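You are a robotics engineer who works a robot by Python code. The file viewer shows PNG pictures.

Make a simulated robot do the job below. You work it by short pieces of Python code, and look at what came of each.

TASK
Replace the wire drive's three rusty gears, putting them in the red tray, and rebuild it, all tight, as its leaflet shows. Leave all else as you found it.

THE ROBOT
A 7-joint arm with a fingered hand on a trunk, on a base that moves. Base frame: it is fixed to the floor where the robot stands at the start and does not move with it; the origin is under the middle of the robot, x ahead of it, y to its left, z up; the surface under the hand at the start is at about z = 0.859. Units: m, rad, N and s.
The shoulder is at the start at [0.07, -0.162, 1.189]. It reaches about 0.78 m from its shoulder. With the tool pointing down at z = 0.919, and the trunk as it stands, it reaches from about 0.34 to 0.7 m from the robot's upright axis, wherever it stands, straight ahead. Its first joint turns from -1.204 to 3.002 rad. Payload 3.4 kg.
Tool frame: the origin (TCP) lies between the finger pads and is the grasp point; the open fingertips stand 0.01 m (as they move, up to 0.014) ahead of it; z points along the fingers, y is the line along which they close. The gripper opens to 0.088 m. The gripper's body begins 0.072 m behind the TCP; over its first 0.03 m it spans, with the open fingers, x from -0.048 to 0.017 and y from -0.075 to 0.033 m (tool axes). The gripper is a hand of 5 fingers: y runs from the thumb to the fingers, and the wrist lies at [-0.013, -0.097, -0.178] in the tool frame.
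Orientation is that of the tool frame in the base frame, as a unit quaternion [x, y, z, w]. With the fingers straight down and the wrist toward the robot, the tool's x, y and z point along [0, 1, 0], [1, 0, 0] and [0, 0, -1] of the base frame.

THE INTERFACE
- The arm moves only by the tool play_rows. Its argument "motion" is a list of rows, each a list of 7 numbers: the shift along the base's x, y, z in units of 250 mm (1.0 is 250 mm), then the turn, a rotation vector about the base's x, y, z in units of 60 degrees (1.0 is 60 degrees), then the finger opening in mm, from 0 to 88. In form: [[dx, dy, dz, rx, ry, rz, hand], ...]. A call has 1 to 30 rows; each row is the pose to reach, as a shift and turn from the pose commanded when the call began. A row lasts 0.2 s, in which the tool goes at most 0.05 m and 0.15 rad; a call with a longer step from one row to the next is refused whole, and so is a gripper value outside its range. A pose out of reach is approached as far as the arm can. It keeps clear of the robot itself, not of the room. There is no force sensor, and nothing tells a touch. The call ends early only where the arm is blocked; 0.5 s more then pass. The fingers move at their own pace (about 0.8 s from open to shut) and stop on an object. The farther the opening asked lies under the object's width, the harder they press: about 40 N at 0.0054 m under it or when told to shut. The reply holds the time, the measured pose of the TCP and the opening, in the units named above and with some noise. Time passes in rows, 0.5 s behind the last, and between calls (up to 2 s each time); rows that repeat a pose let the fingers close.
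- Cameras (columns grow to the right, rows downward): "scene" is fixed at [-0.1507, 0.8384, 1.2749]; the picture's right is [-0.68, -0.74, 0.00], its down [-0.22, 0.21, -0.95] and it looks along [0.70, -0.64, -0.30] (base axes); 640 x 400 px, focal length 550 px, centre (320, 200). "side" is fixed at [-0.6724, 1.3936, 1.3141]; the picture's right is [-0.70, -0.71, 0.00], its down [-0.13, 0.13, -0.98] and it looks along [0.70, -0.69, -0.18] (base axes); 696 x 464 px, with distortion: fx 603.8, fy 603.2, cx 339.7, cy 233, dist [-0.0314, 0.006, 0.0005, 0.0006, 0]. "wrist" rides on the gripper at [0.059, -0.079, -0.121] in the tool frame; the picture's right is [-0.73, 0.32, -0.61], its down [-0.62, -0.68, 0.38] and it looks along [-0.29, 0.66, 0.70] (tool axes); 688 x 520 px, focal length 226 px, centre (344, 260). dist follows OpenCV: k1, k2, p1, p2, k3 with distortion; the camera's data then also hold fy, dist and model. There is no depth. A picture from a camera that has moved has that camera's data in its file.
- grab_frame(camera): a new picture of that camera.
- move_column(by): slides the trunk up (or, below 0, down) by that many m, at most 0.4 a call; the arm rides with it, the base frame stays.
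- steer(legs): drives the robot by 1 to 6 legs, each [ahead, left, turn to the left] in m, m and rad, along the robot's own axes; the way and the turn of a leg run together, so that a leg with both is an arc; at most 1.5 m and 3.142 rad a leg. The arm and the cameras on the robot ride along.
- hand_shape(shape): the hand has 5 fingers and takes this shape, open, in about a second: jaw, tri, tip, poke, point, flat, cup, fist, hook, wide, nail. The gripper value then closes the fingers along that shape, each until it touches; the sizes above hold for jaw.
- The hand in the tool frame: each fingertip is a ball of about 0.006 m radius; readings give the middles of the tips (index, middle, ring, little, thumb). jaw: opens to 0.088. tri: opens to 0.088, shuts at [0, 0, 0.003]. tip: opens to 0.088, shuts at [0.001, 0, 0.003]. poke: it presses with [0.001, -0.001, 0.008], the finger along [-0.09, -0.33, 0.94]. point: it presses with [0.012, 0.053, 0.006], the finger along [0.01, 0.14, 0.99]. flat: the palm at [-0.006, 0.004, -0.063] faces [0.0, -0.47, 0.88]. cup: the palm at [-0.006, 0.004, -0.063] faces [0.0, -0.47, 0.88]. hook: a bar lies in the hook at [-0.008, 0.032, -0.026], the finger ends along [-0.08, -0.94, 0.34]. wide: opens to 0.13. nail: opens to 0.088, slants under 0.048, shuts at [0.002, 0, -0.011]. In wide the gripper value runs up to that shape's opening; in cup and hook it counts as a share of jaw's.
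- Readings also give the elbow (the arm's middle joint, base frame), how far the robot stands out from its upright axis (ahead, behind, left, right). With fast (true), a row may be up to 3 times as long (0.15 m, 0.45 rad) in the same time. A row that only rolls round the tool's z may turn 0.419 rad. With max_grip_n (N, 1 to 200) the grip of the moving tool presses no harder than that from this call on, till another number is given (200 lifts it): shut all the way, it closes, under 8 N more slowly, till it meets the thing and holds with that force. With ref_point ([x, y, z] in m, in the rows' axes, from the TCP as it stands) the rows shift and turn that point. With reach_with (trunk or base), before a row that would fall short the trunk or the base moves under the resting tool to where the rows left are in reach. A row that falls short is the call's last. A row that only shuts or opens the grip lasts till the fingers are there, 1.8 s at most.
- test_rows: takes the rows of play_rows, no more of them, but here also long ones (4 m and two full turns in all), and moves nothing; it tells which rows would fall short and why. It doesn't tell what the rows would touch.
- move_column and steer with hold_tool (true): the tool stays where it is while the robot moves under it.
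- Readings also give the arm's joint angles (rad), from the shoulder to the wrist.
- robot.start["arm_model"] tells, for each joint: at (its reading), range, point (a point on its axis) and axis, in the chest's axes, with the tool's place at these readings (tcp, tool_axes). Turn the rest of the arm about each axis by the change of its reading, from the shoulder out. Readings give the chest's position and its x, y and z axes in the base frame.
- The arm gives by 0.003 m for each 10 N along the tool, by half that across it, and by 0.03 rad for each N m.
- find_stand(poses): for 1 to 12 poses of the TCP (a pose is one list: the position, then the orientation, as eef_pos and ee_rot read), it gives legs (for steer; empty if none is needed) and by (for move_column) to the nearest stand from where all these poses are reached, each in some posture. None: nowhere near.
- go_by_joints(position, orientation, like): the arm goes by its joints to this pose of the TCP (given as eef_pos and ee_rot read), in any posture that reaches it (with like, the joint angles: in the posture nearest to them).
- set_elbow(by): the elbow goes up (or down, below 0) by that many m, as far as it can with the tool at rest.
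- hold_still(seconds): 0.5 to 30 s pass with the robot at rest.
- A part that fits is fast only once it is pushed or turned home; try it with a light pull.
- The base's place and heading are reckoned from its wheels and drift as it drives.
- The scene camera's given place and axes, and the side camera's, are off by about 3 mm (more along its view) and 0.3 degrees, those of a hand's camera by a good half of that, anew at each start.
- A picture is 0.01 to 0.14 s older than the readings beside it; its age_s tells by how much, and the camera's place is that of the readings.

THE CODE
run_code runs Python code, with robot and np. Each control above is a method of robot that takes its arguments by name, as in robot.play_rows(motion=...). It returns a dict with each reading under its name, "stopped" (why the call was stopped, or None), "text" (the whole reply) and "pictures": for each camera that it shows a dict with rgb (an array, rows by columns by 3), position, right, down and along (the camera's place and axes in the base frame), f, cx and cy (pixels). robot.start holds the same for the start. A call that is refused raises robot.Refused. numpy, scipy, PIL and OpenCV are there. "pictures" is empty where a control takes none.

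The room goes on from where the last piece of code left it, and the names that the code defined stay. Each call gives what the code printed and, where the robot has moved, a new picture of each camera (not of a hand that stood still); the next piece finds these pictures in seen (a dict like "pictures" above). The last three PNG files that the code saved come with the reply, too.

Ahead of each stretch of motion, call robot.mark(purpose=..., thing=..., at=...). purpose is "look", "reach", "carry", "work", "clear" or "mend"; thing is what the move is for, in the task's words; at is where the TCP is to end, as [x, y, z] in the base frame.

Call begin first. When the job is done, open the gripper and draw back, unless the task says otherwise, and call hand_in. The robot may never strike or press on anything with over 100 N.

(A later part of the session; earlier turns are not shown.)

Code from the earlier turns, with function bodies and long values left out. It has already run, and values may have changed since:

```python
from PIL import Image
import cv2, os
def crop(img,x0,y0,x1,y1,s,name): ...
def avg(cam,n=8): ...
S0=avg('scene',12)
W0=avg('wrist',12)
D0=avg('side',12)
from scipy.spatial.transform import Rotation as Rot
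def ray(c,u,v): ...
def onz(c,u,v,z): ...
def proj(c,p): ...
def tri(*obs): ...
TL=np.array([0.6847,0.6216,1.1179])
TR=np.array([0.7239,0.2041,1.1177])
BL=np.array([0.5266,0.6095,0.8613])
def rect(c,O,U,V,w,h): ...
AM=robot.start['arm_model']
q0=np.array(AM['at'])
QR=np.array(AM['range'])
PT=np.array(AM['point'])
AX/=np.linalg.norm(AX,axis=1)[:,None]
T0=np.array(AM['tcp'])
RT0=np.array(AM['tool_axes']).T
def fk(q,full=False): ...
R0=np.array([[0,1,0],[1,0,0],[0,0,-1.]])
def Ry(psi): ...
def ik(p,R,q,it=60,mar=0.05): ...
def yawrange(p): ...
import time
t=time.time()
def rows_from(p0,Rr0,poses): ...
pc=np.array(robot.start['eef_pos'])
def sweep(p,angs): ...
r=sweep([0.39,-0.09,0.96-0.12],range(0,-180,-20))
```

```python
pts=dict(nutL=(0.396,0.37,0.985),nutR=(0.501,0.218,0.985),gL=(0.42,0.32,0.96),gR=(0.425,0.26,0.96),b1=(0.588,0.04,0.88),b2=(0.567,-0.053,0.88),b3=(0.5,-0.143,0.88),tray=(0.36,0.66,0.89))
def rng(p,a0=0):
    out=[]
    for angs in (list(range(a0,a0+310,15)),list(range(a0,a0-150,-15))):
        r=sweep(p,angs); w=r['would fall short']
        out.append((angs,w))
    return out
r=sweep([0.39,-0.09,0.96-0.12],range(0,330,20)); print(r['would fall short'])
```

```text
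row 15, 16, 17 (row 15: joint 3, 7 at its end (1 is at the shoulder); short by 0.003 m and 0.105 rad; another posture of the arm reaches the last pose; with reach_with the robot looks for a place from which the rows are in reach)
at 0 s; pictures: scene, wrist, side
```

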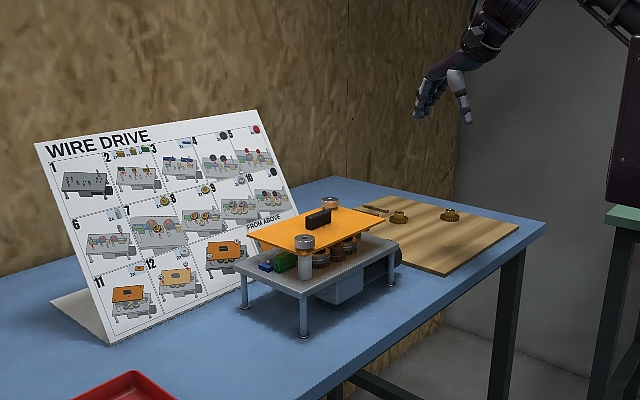

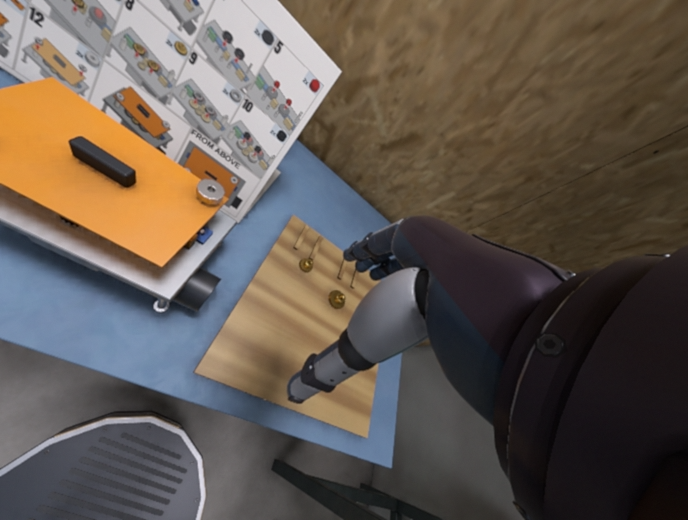

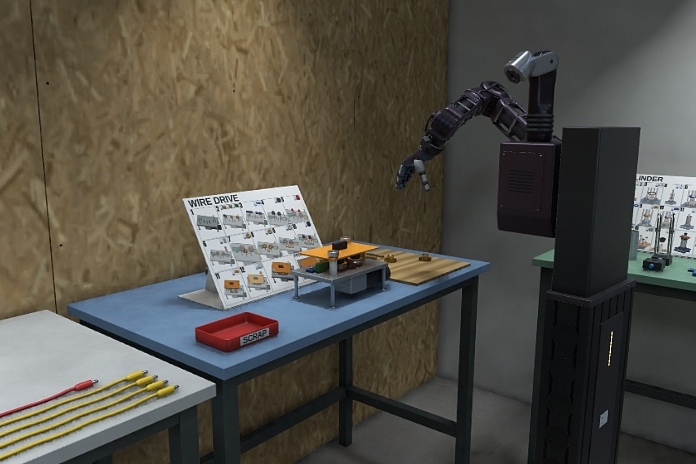

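```python
import re
def short(r):
    w=r['would fall short']
    if not w or not re.match(r'row',str(w)): return []
    return [int(x) for x in re.findall(r'\d+',str(w).split('(')[0])]
def okr(p):
    res=[]
    for angs in (list(range(0,310,15)),list(range(0,-150,-15))):
        s=short(sweep(p,angs)); res+=[a for i,a in enumerate(angs) if i+1 not in s]
    res=sorted(set(res))
    if not res: return None
    segs=[];a=res[0];b=a
    for x in res[1:]:
        if x-b>15: segs.append((a,b));a=x
        b=x
    segs.append((a,b));return segs
t=time.time()
for (bx,by,up) in [(0.0,0.36,0.10),(0.0,0.36,0.18),(0.03,0.33,0.14)]:
    print((bx,by,up),{k:okr(np.array(p)-[bx,by,up]) for k,p in pts.items()},round(time.time()-t))
```

```text
Traceback (most recent call last):
  File "code8", line 20, in <module>
    print((bx,by,up),{k:okr(np.array(p)-[bx,by,up]) for k,p in pts.items()},round(time.time()-t))
                        ~~~^^^^^^^^^^^^^^^^^^^^^^^^
  File "code8", line 10, in okr
    s=short(sweep(p,angs)); res+=[a for i,a in enumerate(angs) if i+1 not in s]
  File "code8", line 4, in short
    w=r['would fall short']
      ~^^^^^^^^^^^^^^^^^^^^
KeyError: 'would fall short'
at 0 s; pictures: scene, wrist, side
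```

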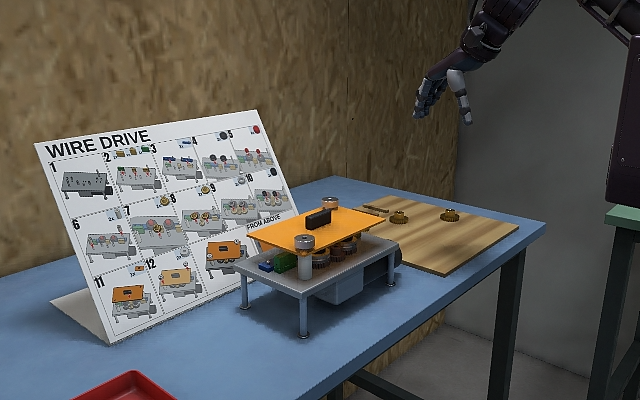

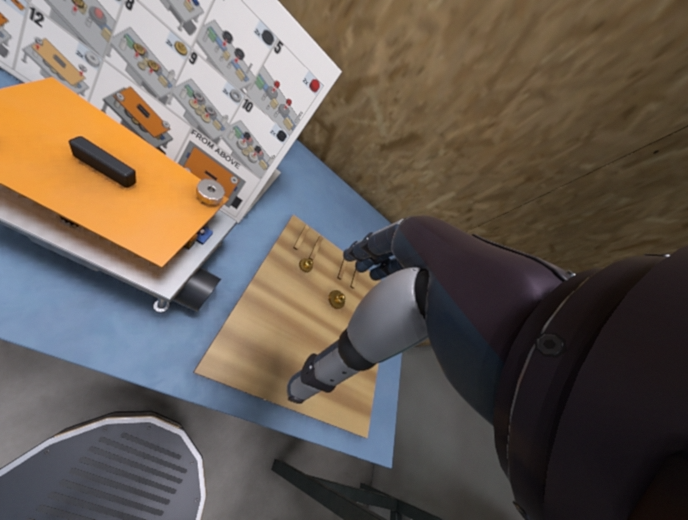

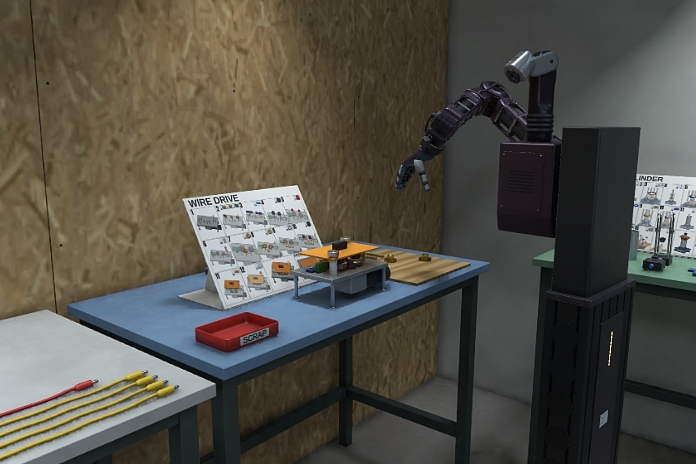

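```python
def short(r):
    w=r.get('would fall short')
    if not w or not re.match(r'row',str(w)): return []
    return [int(x) for x in re.findall(r'\d+',str(w).split('(')[0])]
t=time.time()
for (bx,by,up) in [(0.0,0.36,0.05),(0.0,0.36,0.12),(0.0,0.36,0.18),(0.03,0.33,0.12)]:
    print((bx,by,up),{k:okr(np.array(p)-[bx,by,up]) for k,p in pts.items()},round(time.time()-t))
```

```text
(0.0, 0.36, 0.05) {'nutL': [(-90, 240)], 'nutR': [(-105, 135)], 'gL': [(-90, 240)], 'gR': [(-90, 240)], 'b1': [(-105, 60), (270, 300)], 'b2': [(-105, 45), (255, 300)], 'b3': [(-120, 30), (240, 300)], 'tray': [(45, 105)]} 10
(0.0, 0.36, 0.12) {'nutL': [(-60, 300)], 'nutR': [(-120, 150)], 'gL': [(-60, 75), (105, 240)], 'gR': [(-75, 60), (90, 240)], 'b1': [(-90, 45), (285, 300)], 'b2': [(-90, 30), (270, 300)], 'b3': [(-105, -45), (-15, 15), (255, 300)], 'tray': [(60, 90)]} 21
(0.0, 0.36, 0.18) {'nutL': [(-60, 300)], 'nutR': [(-120, 150)], 'gL': [(-60, 300)], 'gR': [(-75, 300)], 'b1': [(-75, 15), (300, 300)], 'b2': [(-15, 0), (300, 300)], 'b3': [(-90, -15), (285, 300)], 'tray': None} 32
(0.03, 0.33, 0.12) {'nutL': [(-45, 300)], 'nutR': [(-105, 180)], 'gL': [(-45, 75), (105, 255)], 'gR': [(-45, 75), (105, 255)], 'b1': [(-105, 60), (285, 300)], 'b2': [(-120, 45), (270, 300)], 'b3': [(-135, 45), (255, 300)], 'tray': None} 42
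at 0 s; pictures: scene, wrist, side
```

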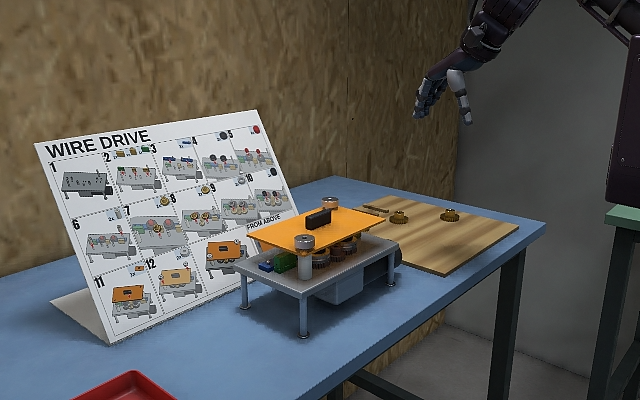

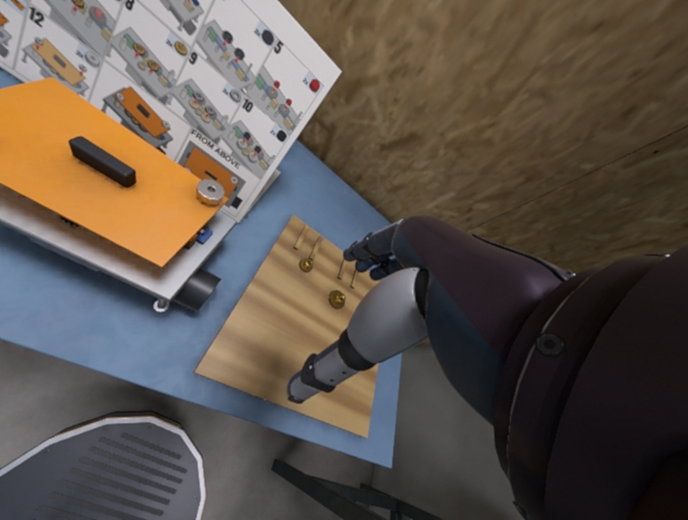

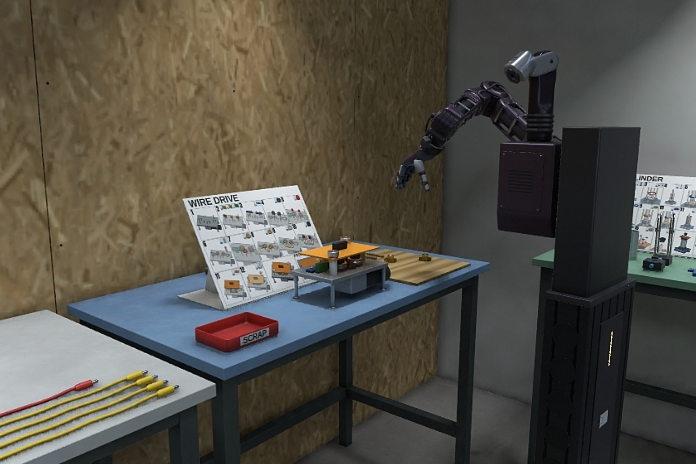

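```python
print((0,0.38,0),{k:okr(np.array(p)-[0,0.38,0]) for k,p in pts.items()})
robot.mark(purpose="reach",thing="thumb nut of the wire drive",at=[0.39,0.445,1.123])
r=robot.steer(legs=[[0,0.38,0]]);print(r['text'])
r=robot.hand_shape(shape='tri');print(r['text'])
```

```text
(0, 0.38, 0) {'nutL': [(-105, 225)], 'nutR': [(-90, 135)], 'gL': [(-105, 225)], 'gR': [(-105, 225)], 'b1': [(-105, 60), (285, 300)], 'b2': [(-105, 45), (255, 300)], 'b3': [(-120, 30), (240, 300)], 'tray': [(30, 135)]}
time: 2.5
eef_pos: [0.3895, 0.4429, 1.1236]
ee_rot: [0.707, 0.707, 0.0, -0.002]
width: 0.0878
shape: jaw
fingertips: [[0.0048, 0.0494, 0.0019], [-0.009, 0.0502, 0.0031], [-0.0233, 0.0502, -0.0003], [-0.0362, 0.0475, -0.0161], [0.0002, -0.05, 0.0016]]
joint angles: [2.232, 0.213, -1.752, 2.131, 1.489, -1.41, 1.923]
elbow: [0.3152, 0.1814, 1.3716]
trunk travel left (down, up): [-0.675, 0.265]
robot x, y, heading: [-0.0012, 0.3814, 0.002]
stands out: [0.454, 0.261, 0.261, 0.267]
chest position: [-0.0001, 0.3787, 1.1885]
chest axes: [[1.0, -0.0013, -0.0006], [0.0013, 1.0, 0.0019], [0.0006, -0.0019, 1.0]]
time: 3.5
eef_pos: [0.3893, 0.4445, 1.1237]
ee_rot: [0.707, 0.707, 0.0, -0.001]
width: 0.0863
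shape: tri
fingertips: [[0.0063, 0.049, 0.0023], [-0.0066, 0.0502, 0.0028], [-0.0215, -0.0056, -0.0431], [-0.0315, -0.0074, -0.046], [0.0002, -0.05, 0.0016]]
joint angles: [2.232, 0.213, -1.752, 2.131, 1.489, -1.41, 1.923]
elbow: [0.3152, 0.1814, 1.3716]
trunk travel left (down, up): [-0.675, 0.265]
robot x, y, heading: [-0.0012, 0.3815, 0.002]
stands out: [0.454, 0.261, 0.261, 0.266]
chest position: [0.0004, 0.3808, 1.1884]
chest axes: [[1.0, -0.0012, -0.0006], [0.0012, 1.0, 0.0007], [0.0006, -0.0007, 1.0]]
at 3 s; pictures: scene, wrist, side
```

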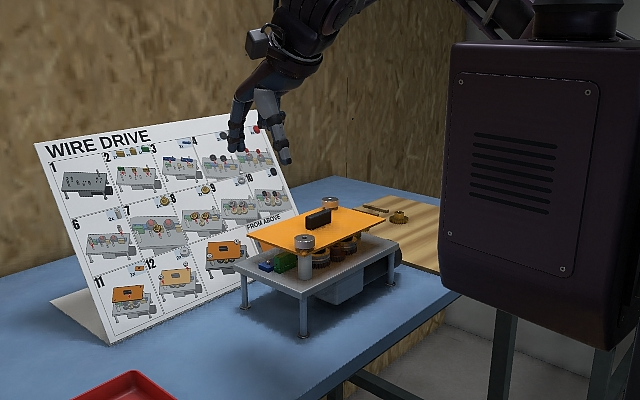

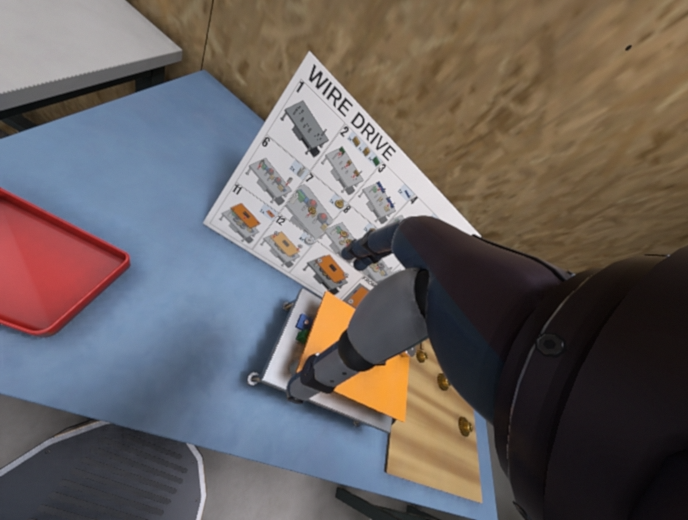

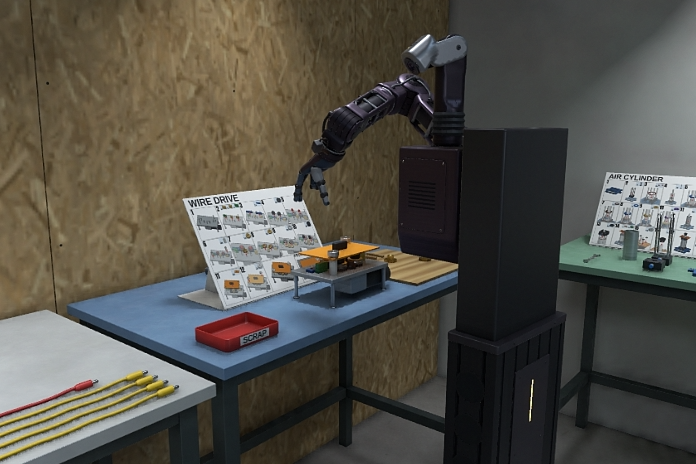

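```python
g=robot.grab_frame(camera='wrist');print(g.keys());print(g['text'])
fs=[robot.grab_frame(camera='wrist') for _ in range(12)]
pp=np.array([f['pictures']['wrist']['position'] for f in fs]);print(pp.mean(0),pp.std(0))
aa=np.array([f['pictures']['wrist']['along'] for f in fs]);print(aa.mean(0),aa.std(0))
print(r['pictures'].keys(), seen['wrist']['position'],seen['wrist']['along'])
```

```text
dict_keys(['stopped', 'text', 'taken', 'pictures'])
taken
[0.3109 0.5041 1.2444] [0. 0. 0.]
[ 0.6554 -0.2886 -0.698 ] [0. 0. 0.]
dict_keys([]) [0.3109 0.5041 1.2444] [ 0.6554 -0.2886 -0.698 ]
at 3 s; pictures: none, as the robot has not moved
```

```python
import pickle
LOG=[]   # wrist pictures with poses
C=dict(p=np.array([0.3895,0.4445,1.1236]),yaw=0.0,g=88.0,tilt=np.zeros(2))
def snap(tag,n=4,r=None):
    w=avg('wrist',n); w['tag']=tag; w['cmd']=(C['p'].copy(),C['yaw'],C['g'])
    if r is not None: w['read']={k:r.get(k) for k in('eef_pos','ee_rot','width','fingertips','joint angles','time')}
    LOG.append(w); return w
def yaw_of(r):
    R=Rot.from_quat(r['ee_rot']).as_matrix()@R0.T
    y=np.degrees(np.arctan2(R[1,0],R[0,0])); y+=360*np.round((C['yaw']-y)/360)
    return y,np.degrees([R[0,2],R[1,2]])
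def show(r,tag=''):
    y,t=yaw_of(r); ft=np.array(r['fingertips'])*1000
    print(f"{tag} t={r['time']} pos={np.array(r['eef_pos'])} err(mm)={np.round((np.array(r['eef_pos'])-C['p'])*1000,1)} yaw={y:.1f}/{C['yaw']:.1f} tilt={np.round(t,2)} w={r['width']*1000:.1f} stop={r['stopped']}")
    print('    tips',np.round(ft[[0,1,4]],1).tolist(),'q',r['joint angles'],'trunk',r['trunk travel left (down, up)'][1])
def play(poses,tag='',quiet=False,**kw):
    """poses: list of (p,yaw,g) absolute; split into calls of 30 rows"""
    r=None
    for i in range(0,len(poses),30):
        ch=poses[i:i+30]
        rows=[[*map(float,(np.array(p)-C['p'])/0.25),0.0,0.0,float((y-C['yaw'])/60),float(g)] for p,y,g in ch]
        r=robot.play_rows(motion=rows,**kw)
        C['p']=np.array(ch[-1][0],float);C['yaw']=float(ch[-1][1]);C['g']=float(ch[-1][2])
        if r['stopped']: print('STOPPED',r['text']);break
    C['last']=r
    if not quiet: show(r,tag)
    return r
def seg(a,b,v=0.045,w=8.3,nmin=1,ease=False):
    (p0,y0,g0),(p1,y1,g1)=a,b;p0=np.array(p0,float);p1=np.array(p1,float)
    n=max(nmin,int(np.ceil(max(np.linalg.norm(p1-p0)/v,abs(y1-y0)/w)-1e-9)))
    s=np.arange(1,n+1)/n
    return [(p0+(p1-p0)*k,y0+(y1-y0)*k,g0+(g1-g0)*k) for k in s]
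def cur(): return (C['p'].copy(),C['yaw'],C['g'])
def path(*wps,start=None):
    """wps: (p,yaw,g[,v[,w]])"""
    a=start or cur();out=[]
    for wp in wps:
        b=(np.array(wp[0],float),wp[1],wp[2]);out+=seg(a,b,*wp[3:]);a=b
    return out
def test(poses):
    idx=np.unique(np.linspace(0,len(poses)-1,min(30,len(poses))).round().astype(int))
    rows=[[*map(float,(np.array(poses[i][0])-C['p'])/0.25),0.0,0.0,float((poses[i][1]-C['yaw'])/60),float(poses[i][2])] for i in idx]
    return robot.test_rows(motion=rows).get('would fall short')
snap('start2',8,r)
robot.mark(purpose="reach",thing="left thumb nut",at=[0.396,0.37,0.987])
r=play(path(([0.396,0.385,1.075],-40,60)),'A');snap('A',6,r)
r=play(path(([0.396,0.37,1.025],-85,44)),'B');snap('B',6,r)
Image.fromarray(LOG[-2]['rgb']).resize((1376,1040),Image.LANCZOS).save('a.png')
Image.fromarray(LOG[-1]['rgb']).resize((1376,1040),Image.LANCZOS).save('b.png')
print(r['pictures'].keys())
```

```text
A t=5.0 pos=[0.3955 0.3865 1.0756] err(mm)=[-0.5  1.5  0.6] yaw=-40.1/-40.0 tilt=[-0.01 -0.26] w=56.5 stop=None
    tips [[7.5, 33.3, 4.0], [-6.5, 32.1, 3.8], [0.5, -29.9, 2.3]] q [2.452, 0.021, -2.152, 2.108, 1.775, -1.276, 2.484] trunk 0.265
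B t=7.5 pos=[0.395  0.3702 1.0255] err(mm)=[-1.   0.2  0.5] yaw=-85.0/-85.0 tilt=[-0.11 -0.01] w=44.4 stop=None
    tips [[7.2, 28.0, 3.0], [-7.1, 28.1, 3.2], [-0.3, -30.1, 3.6]] q [2.286, -0.122, -2.286, 1.841, 2.135, -1.408, 2.93] trunk 0.265
dict_keys([])
at 7 s; pictures: scene, wrist, side, a.png, b.png
```

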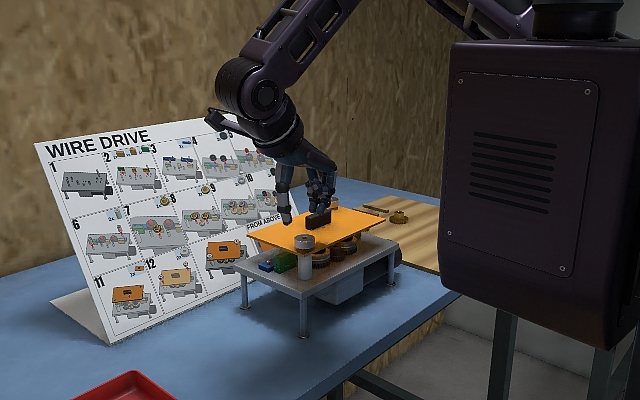

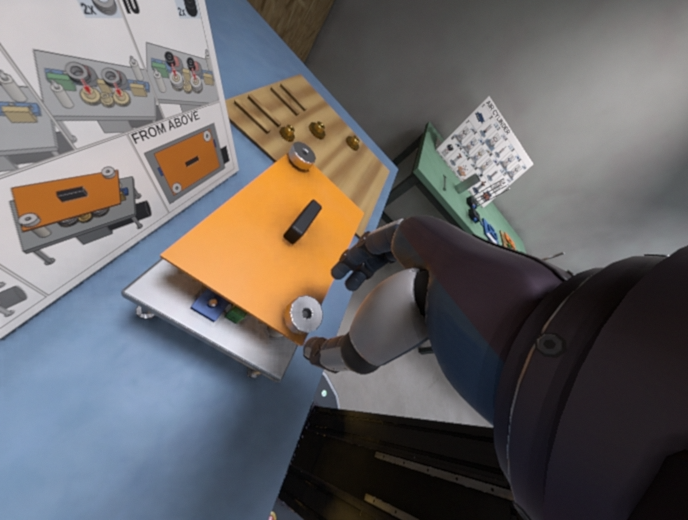

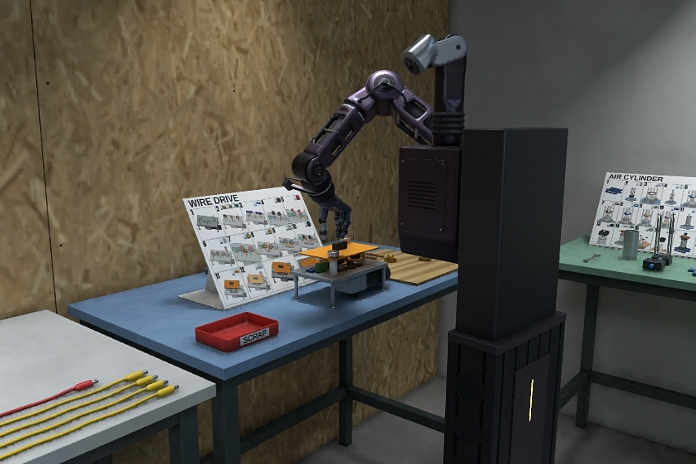

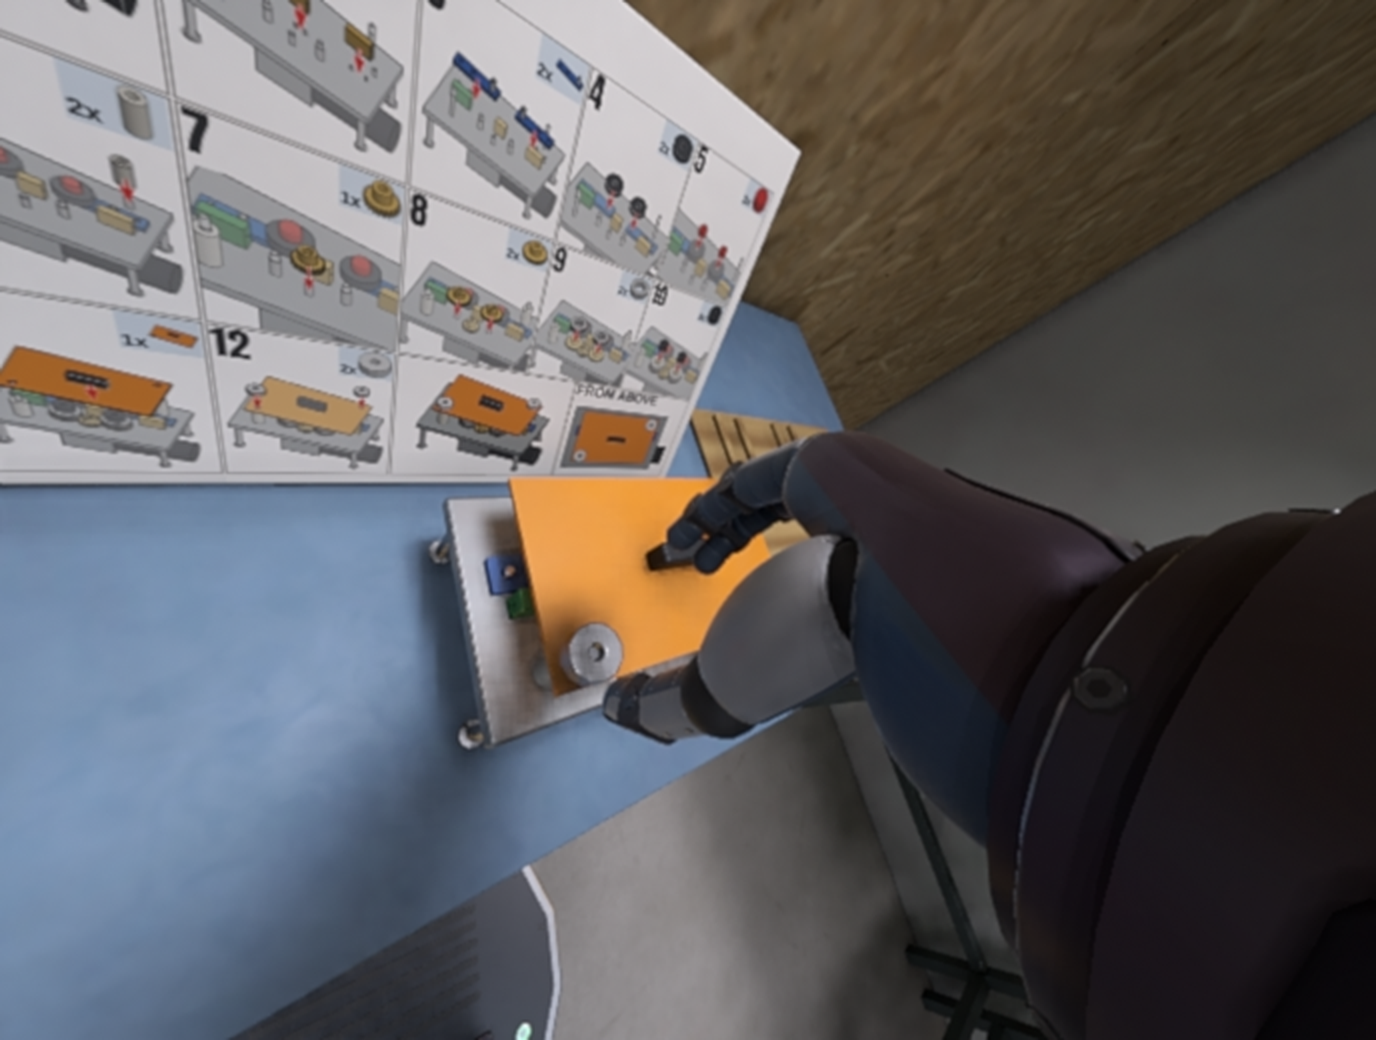

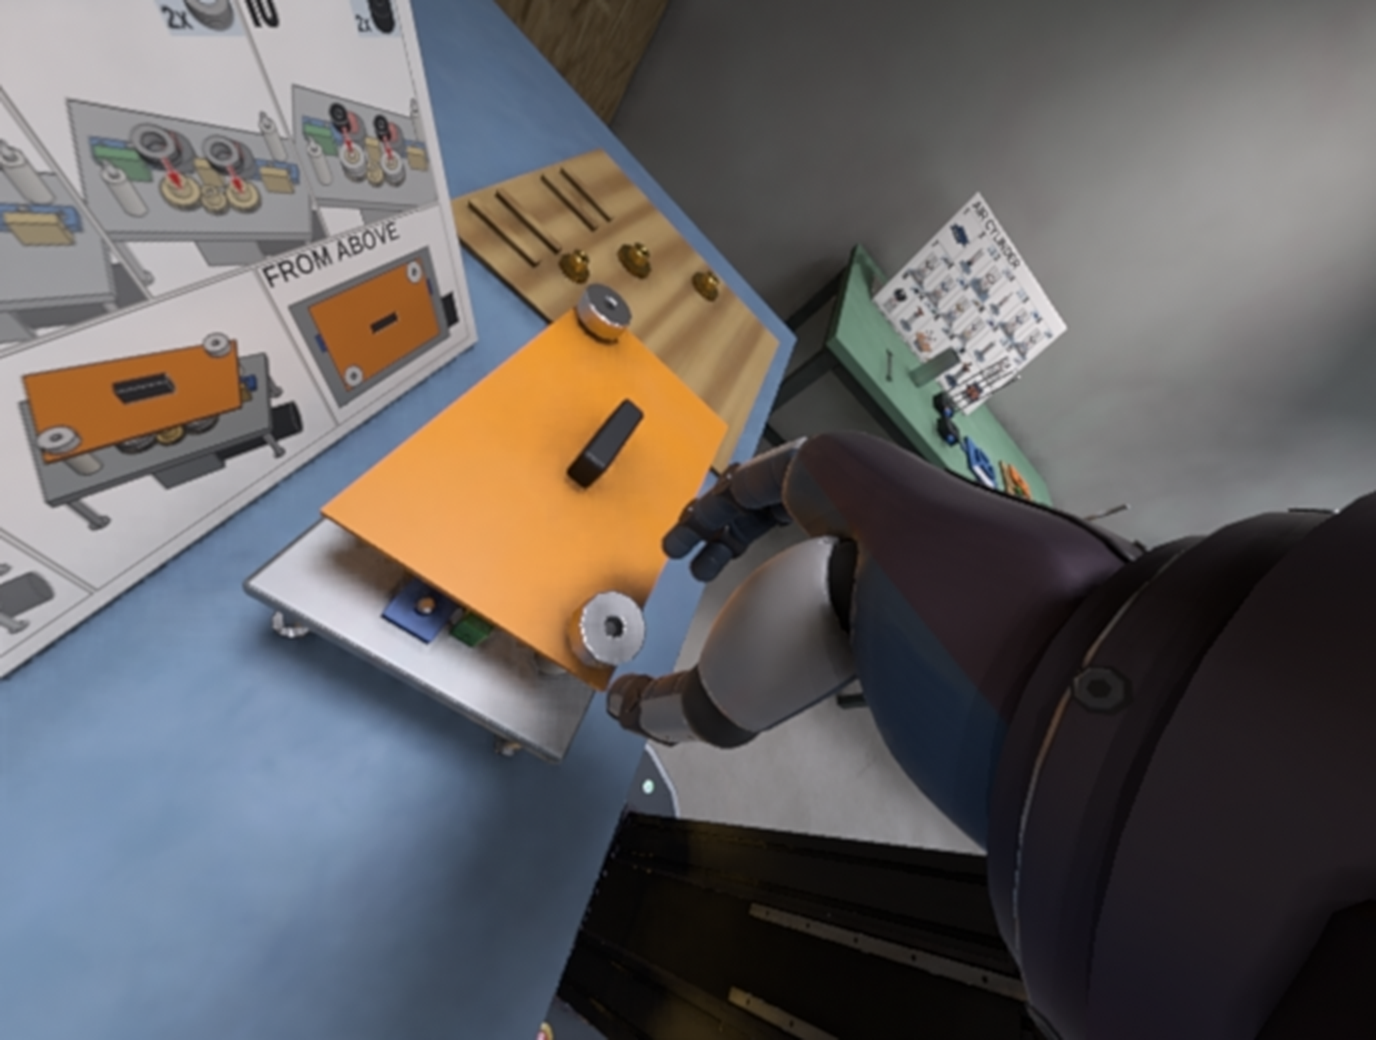

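```python
from PIL import ImageDraw
def top(c,cx,cy,z,half=0.03,n=600,grid=0.01):
    """view from above, picture up = +x, left = +y"""
    O=np.array([cx+half,cy+half,z]);im=rect(c,O,np.array([0,-2*half,0]),np.array([-2*half,0,0]),n,n)
    im=Image.fromarray(im);d=ImageDraw.Draw(im)
    if grid:
        for k in np.arange(-int(half/grid),int(half/grid)+1):
            for j in np.arange(-int(half/grid),int(half/grid)+1):
                u=n/2+k*grid/half*n/2;v=n/2+j*grid/half*n/2
                d.line([u-4,v,u+4,v],fill=(0,255,0));d.line([u,v-4,u,v+4],fill=(0,255,0))
    return im
def tile(ims,name,cols=None):
    cols=cols or len(ims);w=max(i.width for i in ims);h=max(i.height for i in ims)
    o=Image.new('RGB',(w*cols,h*((len(ims)+cols-1)//cols)))
    for k,i in enumerate(ims): o.paste(i,((k%cols)*w,(k//cols)*h))
    o.save(name)
A,B=LOG[1],LOG[2]
print(tri((A,597/2,652/2),(B,614/2,627/2)))
print(tri((A,597/2,652/2),(B,614/2,627/2),(S0,230+597/8,180+462/8)))
print('coverFL',tri((A,511/2,478/2),(B,321/2,511/2),(LOG[0],326.5,291.5)))
print('nutR',tri((B,611/2,301/2),(W0,738/3.5,662/3.5)))
tile([top(A,0.396,0.37,0.990),top(B,0.396,0.37,0.990)],'a.png')
Image.fromarray(rect(A,TL+(BL-TL)*0.35,(TR-TL)*1.02,(BL-TL)*0.68,1680,800)).save('b.png')
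Image.fromarray(rect(B,TL+(BL-TL)*0.35+(TR-TL)*0.4,(TR-TL)*0.62,(BL-TL)*0.68,1400,1100)).save('c.png')
```

```text
(array([0.395 , 0.3661, 0.9818]), [array([-1. ,  0.2]), array([ 0.8, -0.9])])
(array([0.3956, 0.369 , 0.9885]), [array([-0.6, -1.1]), array([ 2.7, -0.4]), array([-0.5,  0.7])])
coverFL (array([0.5004, 0.3927, 0.9625]), [array([-1.1,  0.2]), array([ 3.4, -1.9]), array([-0.5, -0.6])])
nutR (array([0.5014, 0.2158, 0.9851]), [array([0.5, 2.1]), array([ 1.5, -1.1])])
at 7 s; pictures: a.png, b.png, c.png
```

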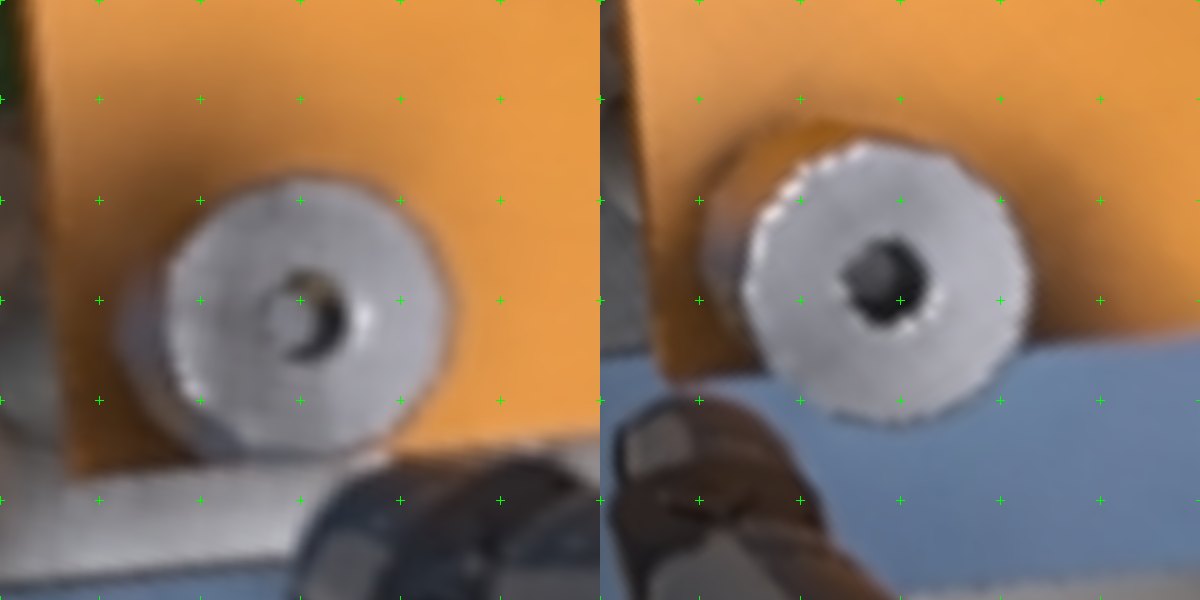

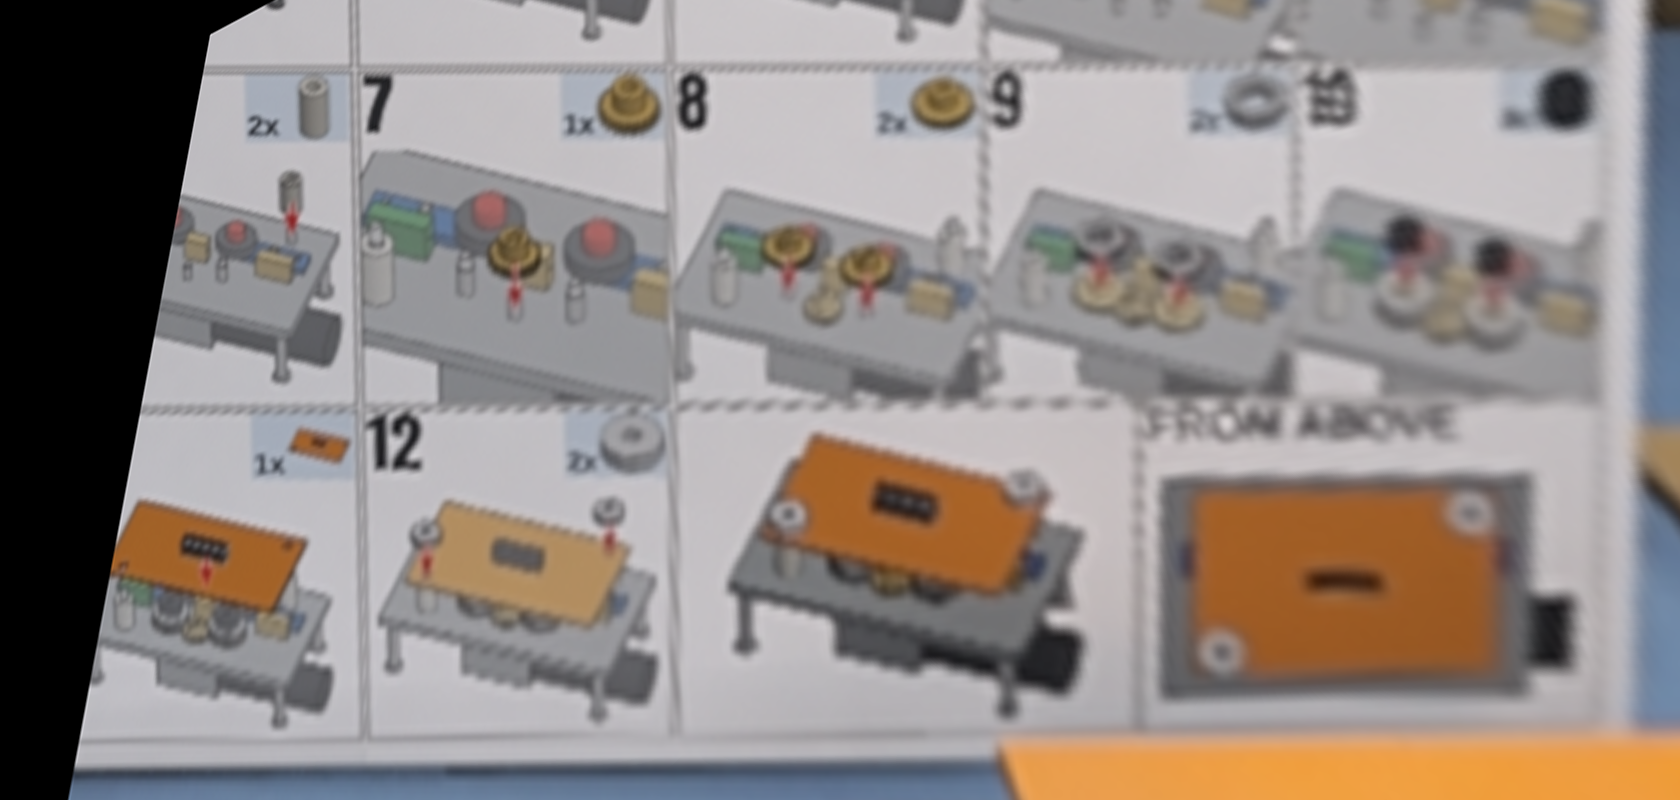

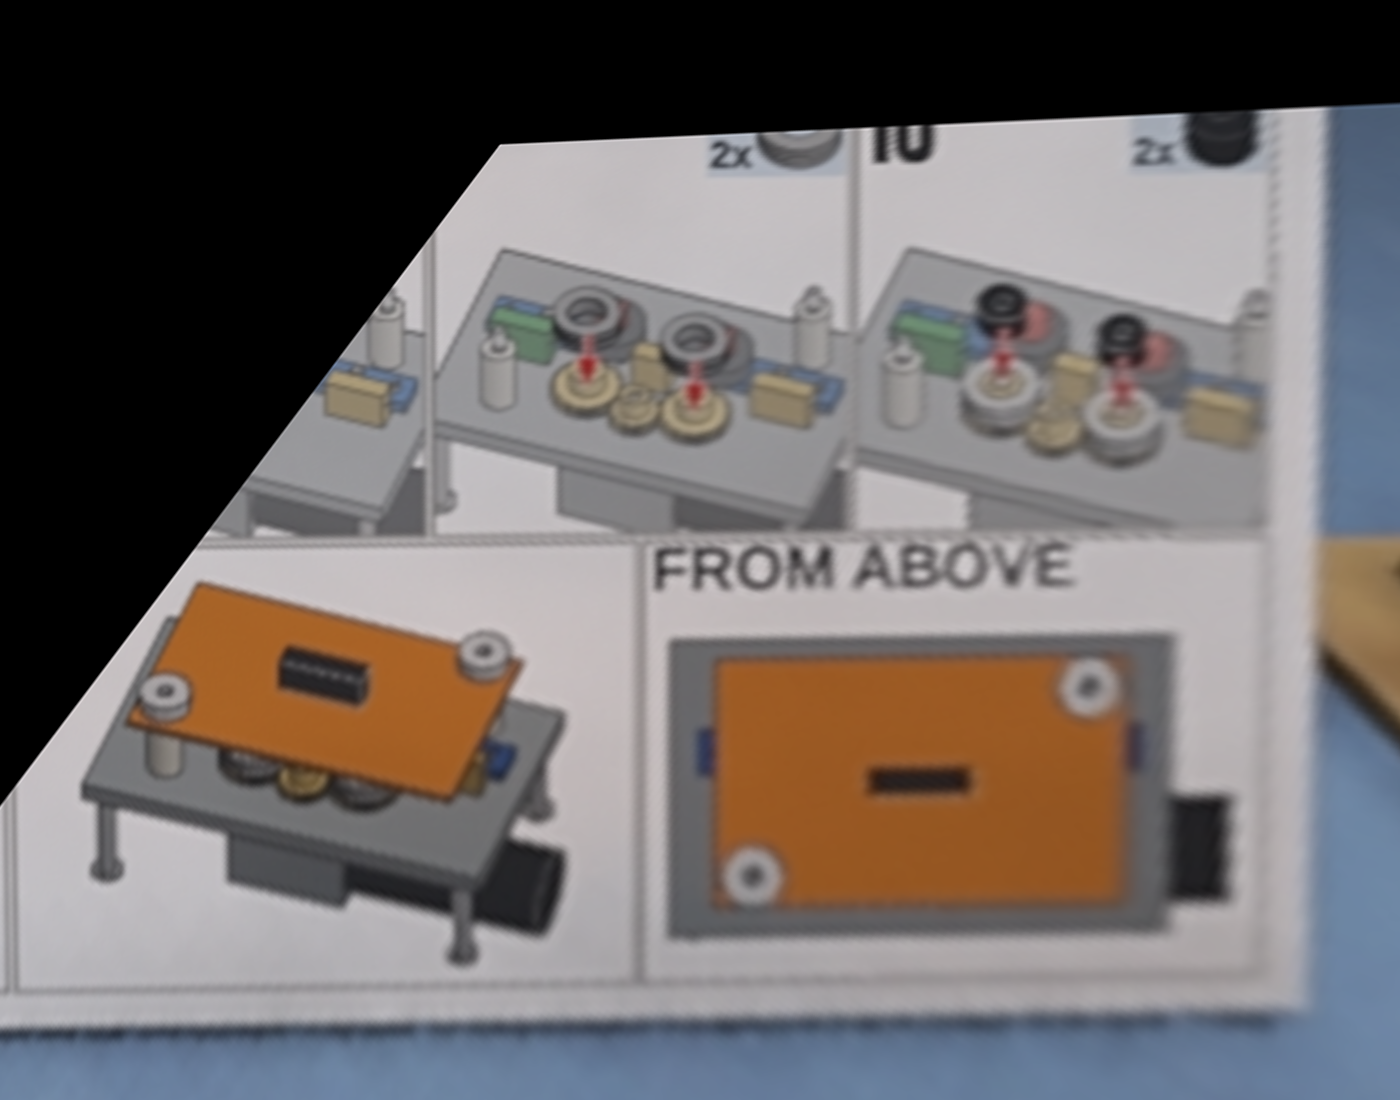

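```python
def toolpose(rd): return np.array(rd['eef_pos']),Rot.from_quat(rd['ee_rot']).as_matrix()
def camR(c): return np.array([c['right'],c['down'],c['along']]).T
W0['read']={k:robot.start.get(k) for k in('eef_pos','ee_rot','width','fingertips','joint angles','time')}
for c in [W0]+LOG:
    p,R=toolpose(c['read']);print(R.T@(c['position']-p),Rot.from_matrix(R.T@camR(c)).as_rotvec(degrees=True))
S1=avg('scene',12);D1=avg('side',12)
def over(c,balls,box,s,lines=()):
    x0,y0,x1,y1=box
    im=Image.fromarray(c['rgb'][y0:y1,x0:x1]).resize((int((x1-x0)*s),int((y1-y0)*s)),Image.BICUBIC);d=ImageDraw.Draw(im)
    for p,rad in balls:
        o=np.array(c['position']);v=p-o;D=np.linalg.norm(v);v/=D
        a=np.cross(v,[0,0,1.]);a/=np.linalg.norm(a);b=np.cross(v,a);th=np.linspace(0,2*np.pi,40)
        uv=(proj(c,p+rad*(np.outer(np.cos(th),a)+np.outer(np.sin(th),b)))-[x0,y0])*s
        d.line([tuple(x) for x in uv],fill=(0,255,0))
    for L in lines:
        uv=(proj(c,np.array(L))-[x0,y0])*s; d.line([tuple(x) for x in uv],fill=(255,0,255))
    return im
def tipsW(rd):
    p,R=toolpose(rd);return [(p+R@np.array(t),0.006) for t in rd['fingertips']]
def bright(c,g=0.55):
    d=dict(c);d['rgb']=(255*(c['rgb']/255.)**g).astype(np.uint8);return d
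tile([over(bright(c),tipsW(c['read']),(270,230,400,420),4) for c in (W0,LOG[0],B)],'a.png')
tile([over(bright(S1),tipsW(B['read']),(260,170,350,290),8),over(bright(D1),tipsW(B['read']),(305,210,365,290),12)],'b.png')
```

```text
[ 0.0587 -0.0799 -0.1207] [-39.249   45.5836 136.128 ]
[ 0.0598 -0.0786 -0.1205] [-39.2581  45.6497 136.2435]
[ 0.0574 -0.0766 -0.1199] [-39.2476  45.6913 136.1146]
[ 0.0587 -0.0792 -0.1204] [-39.3106  45.6721 136.0997]
at 7 s; pictures: a.png, b.png
```

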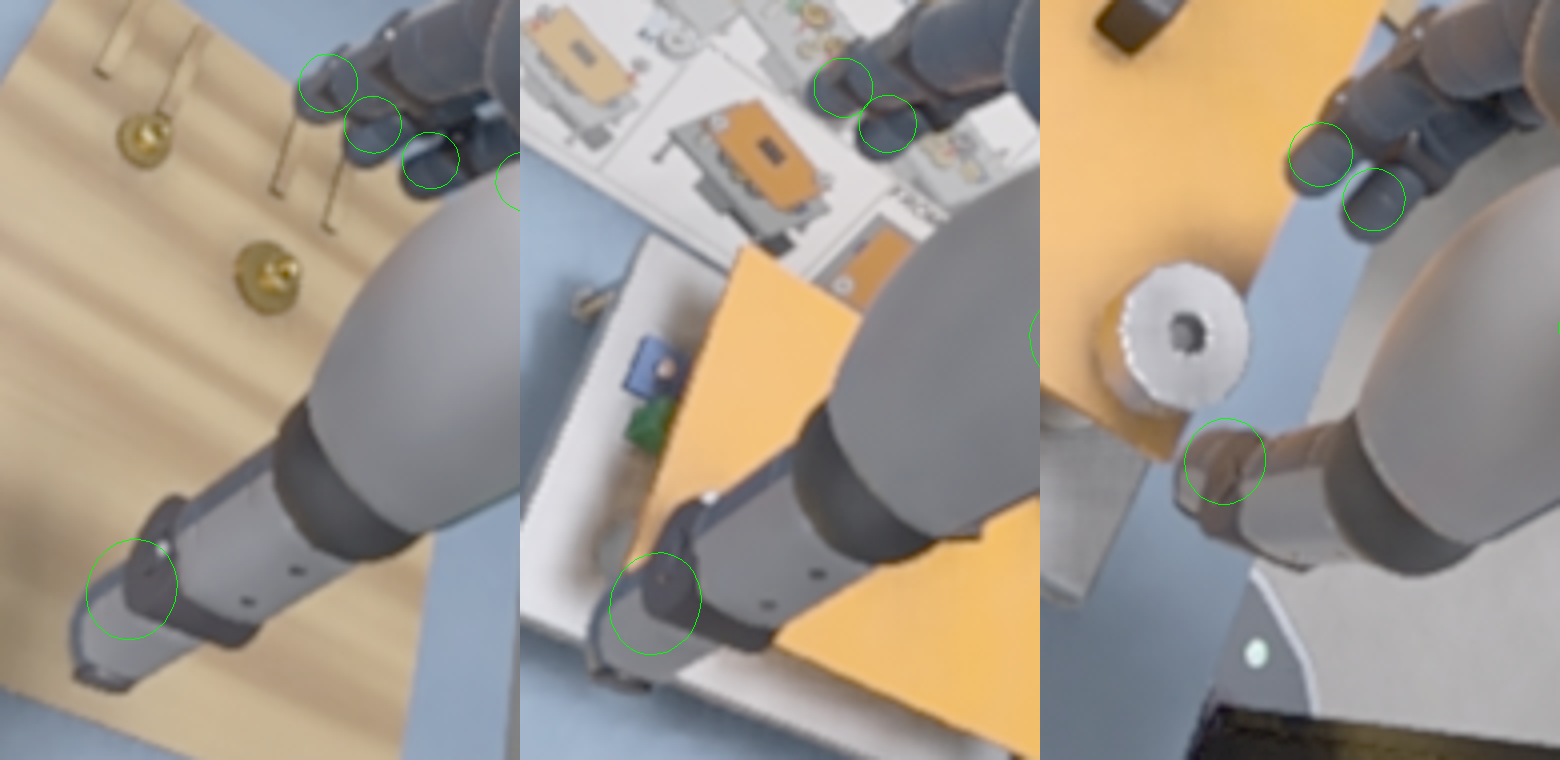

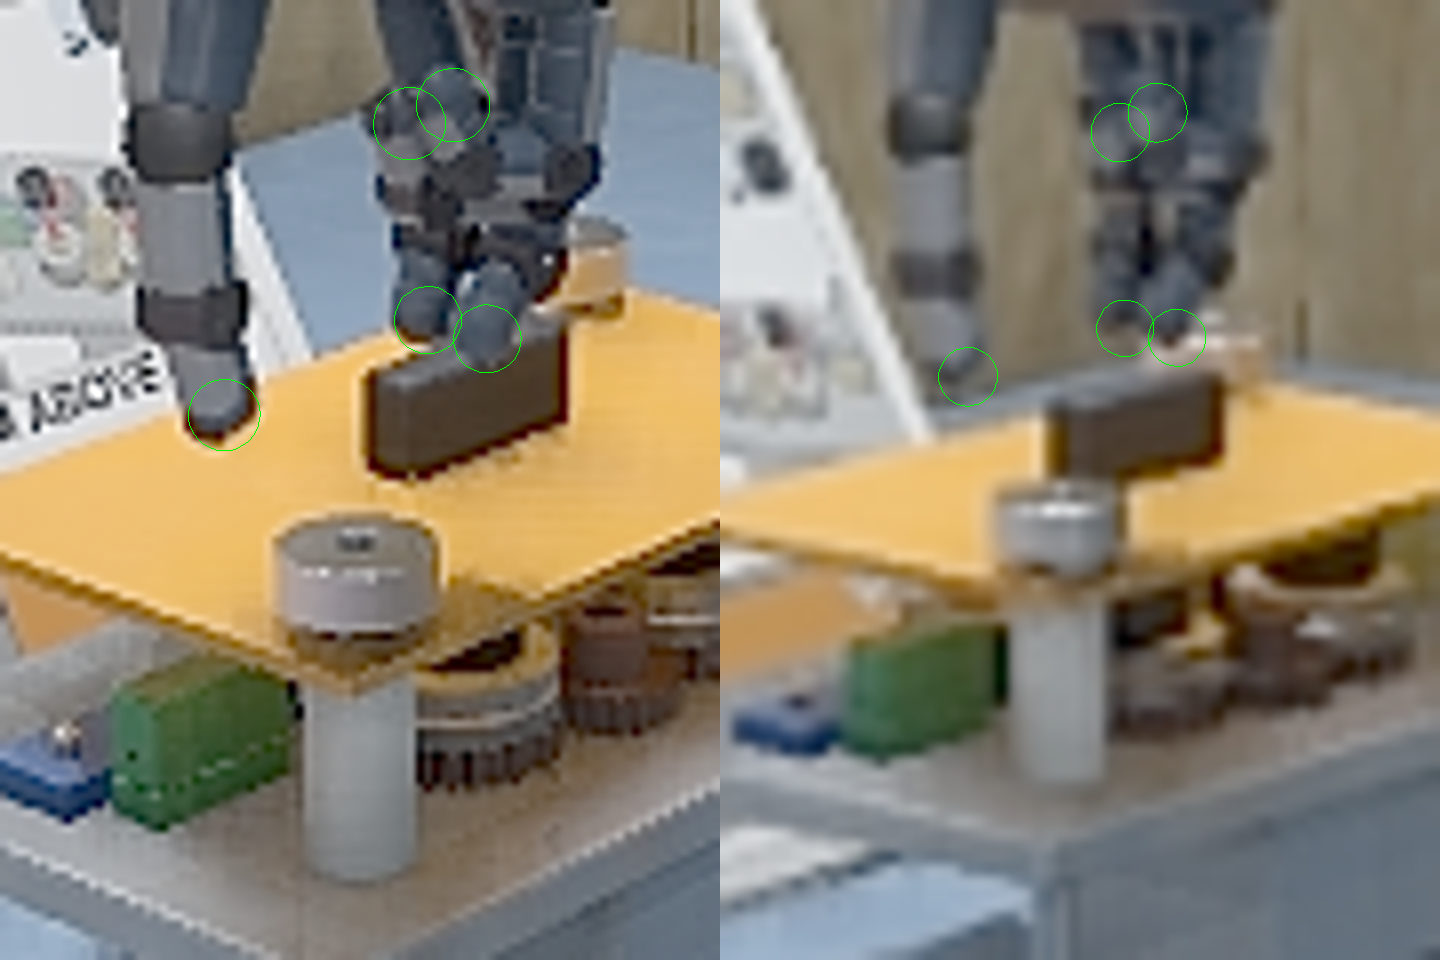

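```python
from scipy.optimize import least_squares
from scipy.sparse import lil_matrix
# nominal hand-eye (camera in tool frame)
HE_t=np.array([0.0590,-0.0791,-0.1207]);HE_R=Rot.from_rotvec([-39.266,45.65,136.14],degrees=True).as_matrix()
def tool_from(c):
    R=camR(c)@HE_R.T;return np.array(c['position'])-R@HE_t,R
def corr(c,x):
    d=dict(c);R=camR(c);d['position']=np.array(c['position'])+R@x[:3];R=R@Rot.from_rotvec(x[3:6]).as_matrix()
    d['right'],d['down'],d['along']=R.T;return d
def rectm(c,O,U,V,w,h,hand=True):
    a,b=np.meshgrid((np.arange(w)+.5)/w,(np.arange(h)+.5)/h)
    pts=(O+a[...,None]*U+b[...,None]*V).reshape(-1,3)
    uv=proj(c,pts).reshape(h,w,2).astype(np.float32)-0.5
    front=((pts-c['position'])@np.array(c['along'])>0.02).reshape(h,w)
    g=cv2.cvtColor(c['rgb'],cv2.COLOR_RGB2GRAY).astype(np.float32)
    m=np.ones(g.shape,np.uint8);m[:2]=0;m[-2:]=0;m[:,:2]=0;m[:,-2:]=0
    if g.shape[0]==520: cv2.fillPoly(m,[np.array([[325,270],[345,230],[410,205],[560,255],[688,235],[688,520],[490,520],[420,365],[290,415],[280,370],[300,330]],np.int32)],0)
    return cv2.remap(g,uv[...,0],uv[...,1],cv2.INTER_CUBIC),(cv2.remap(m,uv[...,0],uv[...,1],cv2.INTER_NEAREST)>0)&front
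def match_plane(c1,c2,O,U,V,res=0.001,ps=16,sr=12,blur=1.5,thr=0.85,step=20):
    w=int(np.linalg.norm(U)/res);h=int(np.linalg.norm(V)/res)
    (a,ma),(b,mb)=rectm(c1,O,U,V,w,h),rectm(c2,O,U,V,w,h)
    a=cv2.GaussianBlur(a,(0,0),blur);b=cv2.GaussianBlur(b,(0,0),blur);out=[]
    for y in range(ps+sr,h-ps-sr,step):
        for x in range(ps+sr,w-ps-sr,step):
            if not ma[y-ps:y+ps,x-ps:x+ps].all() or not mb[y-ps-4:y+ps+4,x-ps-4:x+ps+4].all(): continue
            t=a[y-ps:y+ps,x-ps:x+ps];gy,gx=np.gradient(t);ev=np.linalg.eigvalsh([[np.mean(gx*gx),np.mean(gx*gy)],[np.mean(gx*gy),np.mean(gy*gy)]])
            if ev[0]<0.15*ev[1] or ev[0]<0.3: continue
            m=cv2.matchTemplate(b[y-ps-sr:y+ps+sr,x-ps-sr:x+ps+sr],t,cv2.TM_CCOEFF_NORMED);j,i=np.unravel_index(m.argmax(),m.shape)
            if m[j,i]<thr or min(i,j)==0 or max(i,j)==2*sr: continue
            H=np.array([[m[j,i+1]+m[j,i-1]-2*m[j,i],(m[j+1,i+1]+m[j-1,i-1]-m[j+1,i-1]-m[j-1,i+1])/4],[0,m[j+1,i]+m[j-1,i]-2*m[j,i]]]);H[1,0]=H[0,1]
            d=-np.linalg.solve(H,[(m[j,i+1]-m[j,i-1])/2,(m[j+1,i]-m[j-1,i])/2])
            if np.abs(d).max()>1: continue
            out.append((x,y,x+i-sr+d[0],y+j-sr+d[1]))
    if len(out)<8: return np.zeros((0,4))
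    out=np.array(out);Hh,inl=cv2.findHomography(out[:,:2],out[:,2:],cv2.RANSAC,0.9)
    if inl is None: return np.zeros((0,4))
    out=out[inl[:,0]>0]
    f=lambda q:O+q[:,:1]/w*U+q[:,1:]/h*V
    return np.c_[proj(c1,f(out[:,:2])),proj(c2,f(out[:,2:]))]
views={'W0':W0,'s2':LOG[0],'A':A,'B':B,'S':S0,'D':D0}
M={}
for i,j in [('A','B'),('A','s2'),('A','W0'),('B','W0'),('A','S'),('B','S'),('s2','S'),('W0','S'),('S','D'),('A','D')]:
    M[(i,j)]=match_plane(views[i],views[j],TL,TR-TL,BL-TL);print(i,j,len(M[(i,j)]))
tile([over(bright(c,0.5),tipsW(dict(c['read'],eef_pos=tool_from(c)[0],ee_rot=Rot.from_matrix(tool_from(c)[1]).as_quat())),(325,235,385,295),10) for c in (W0,LOG[0],B)],'a.png')
```

```text
A B 37
A s2 58
A W0 104
B W0 36
A S 158
B S 28
s2 S 110
W0 S 98
S D 214
A D 147
at 7 s; pictures: a.png
```

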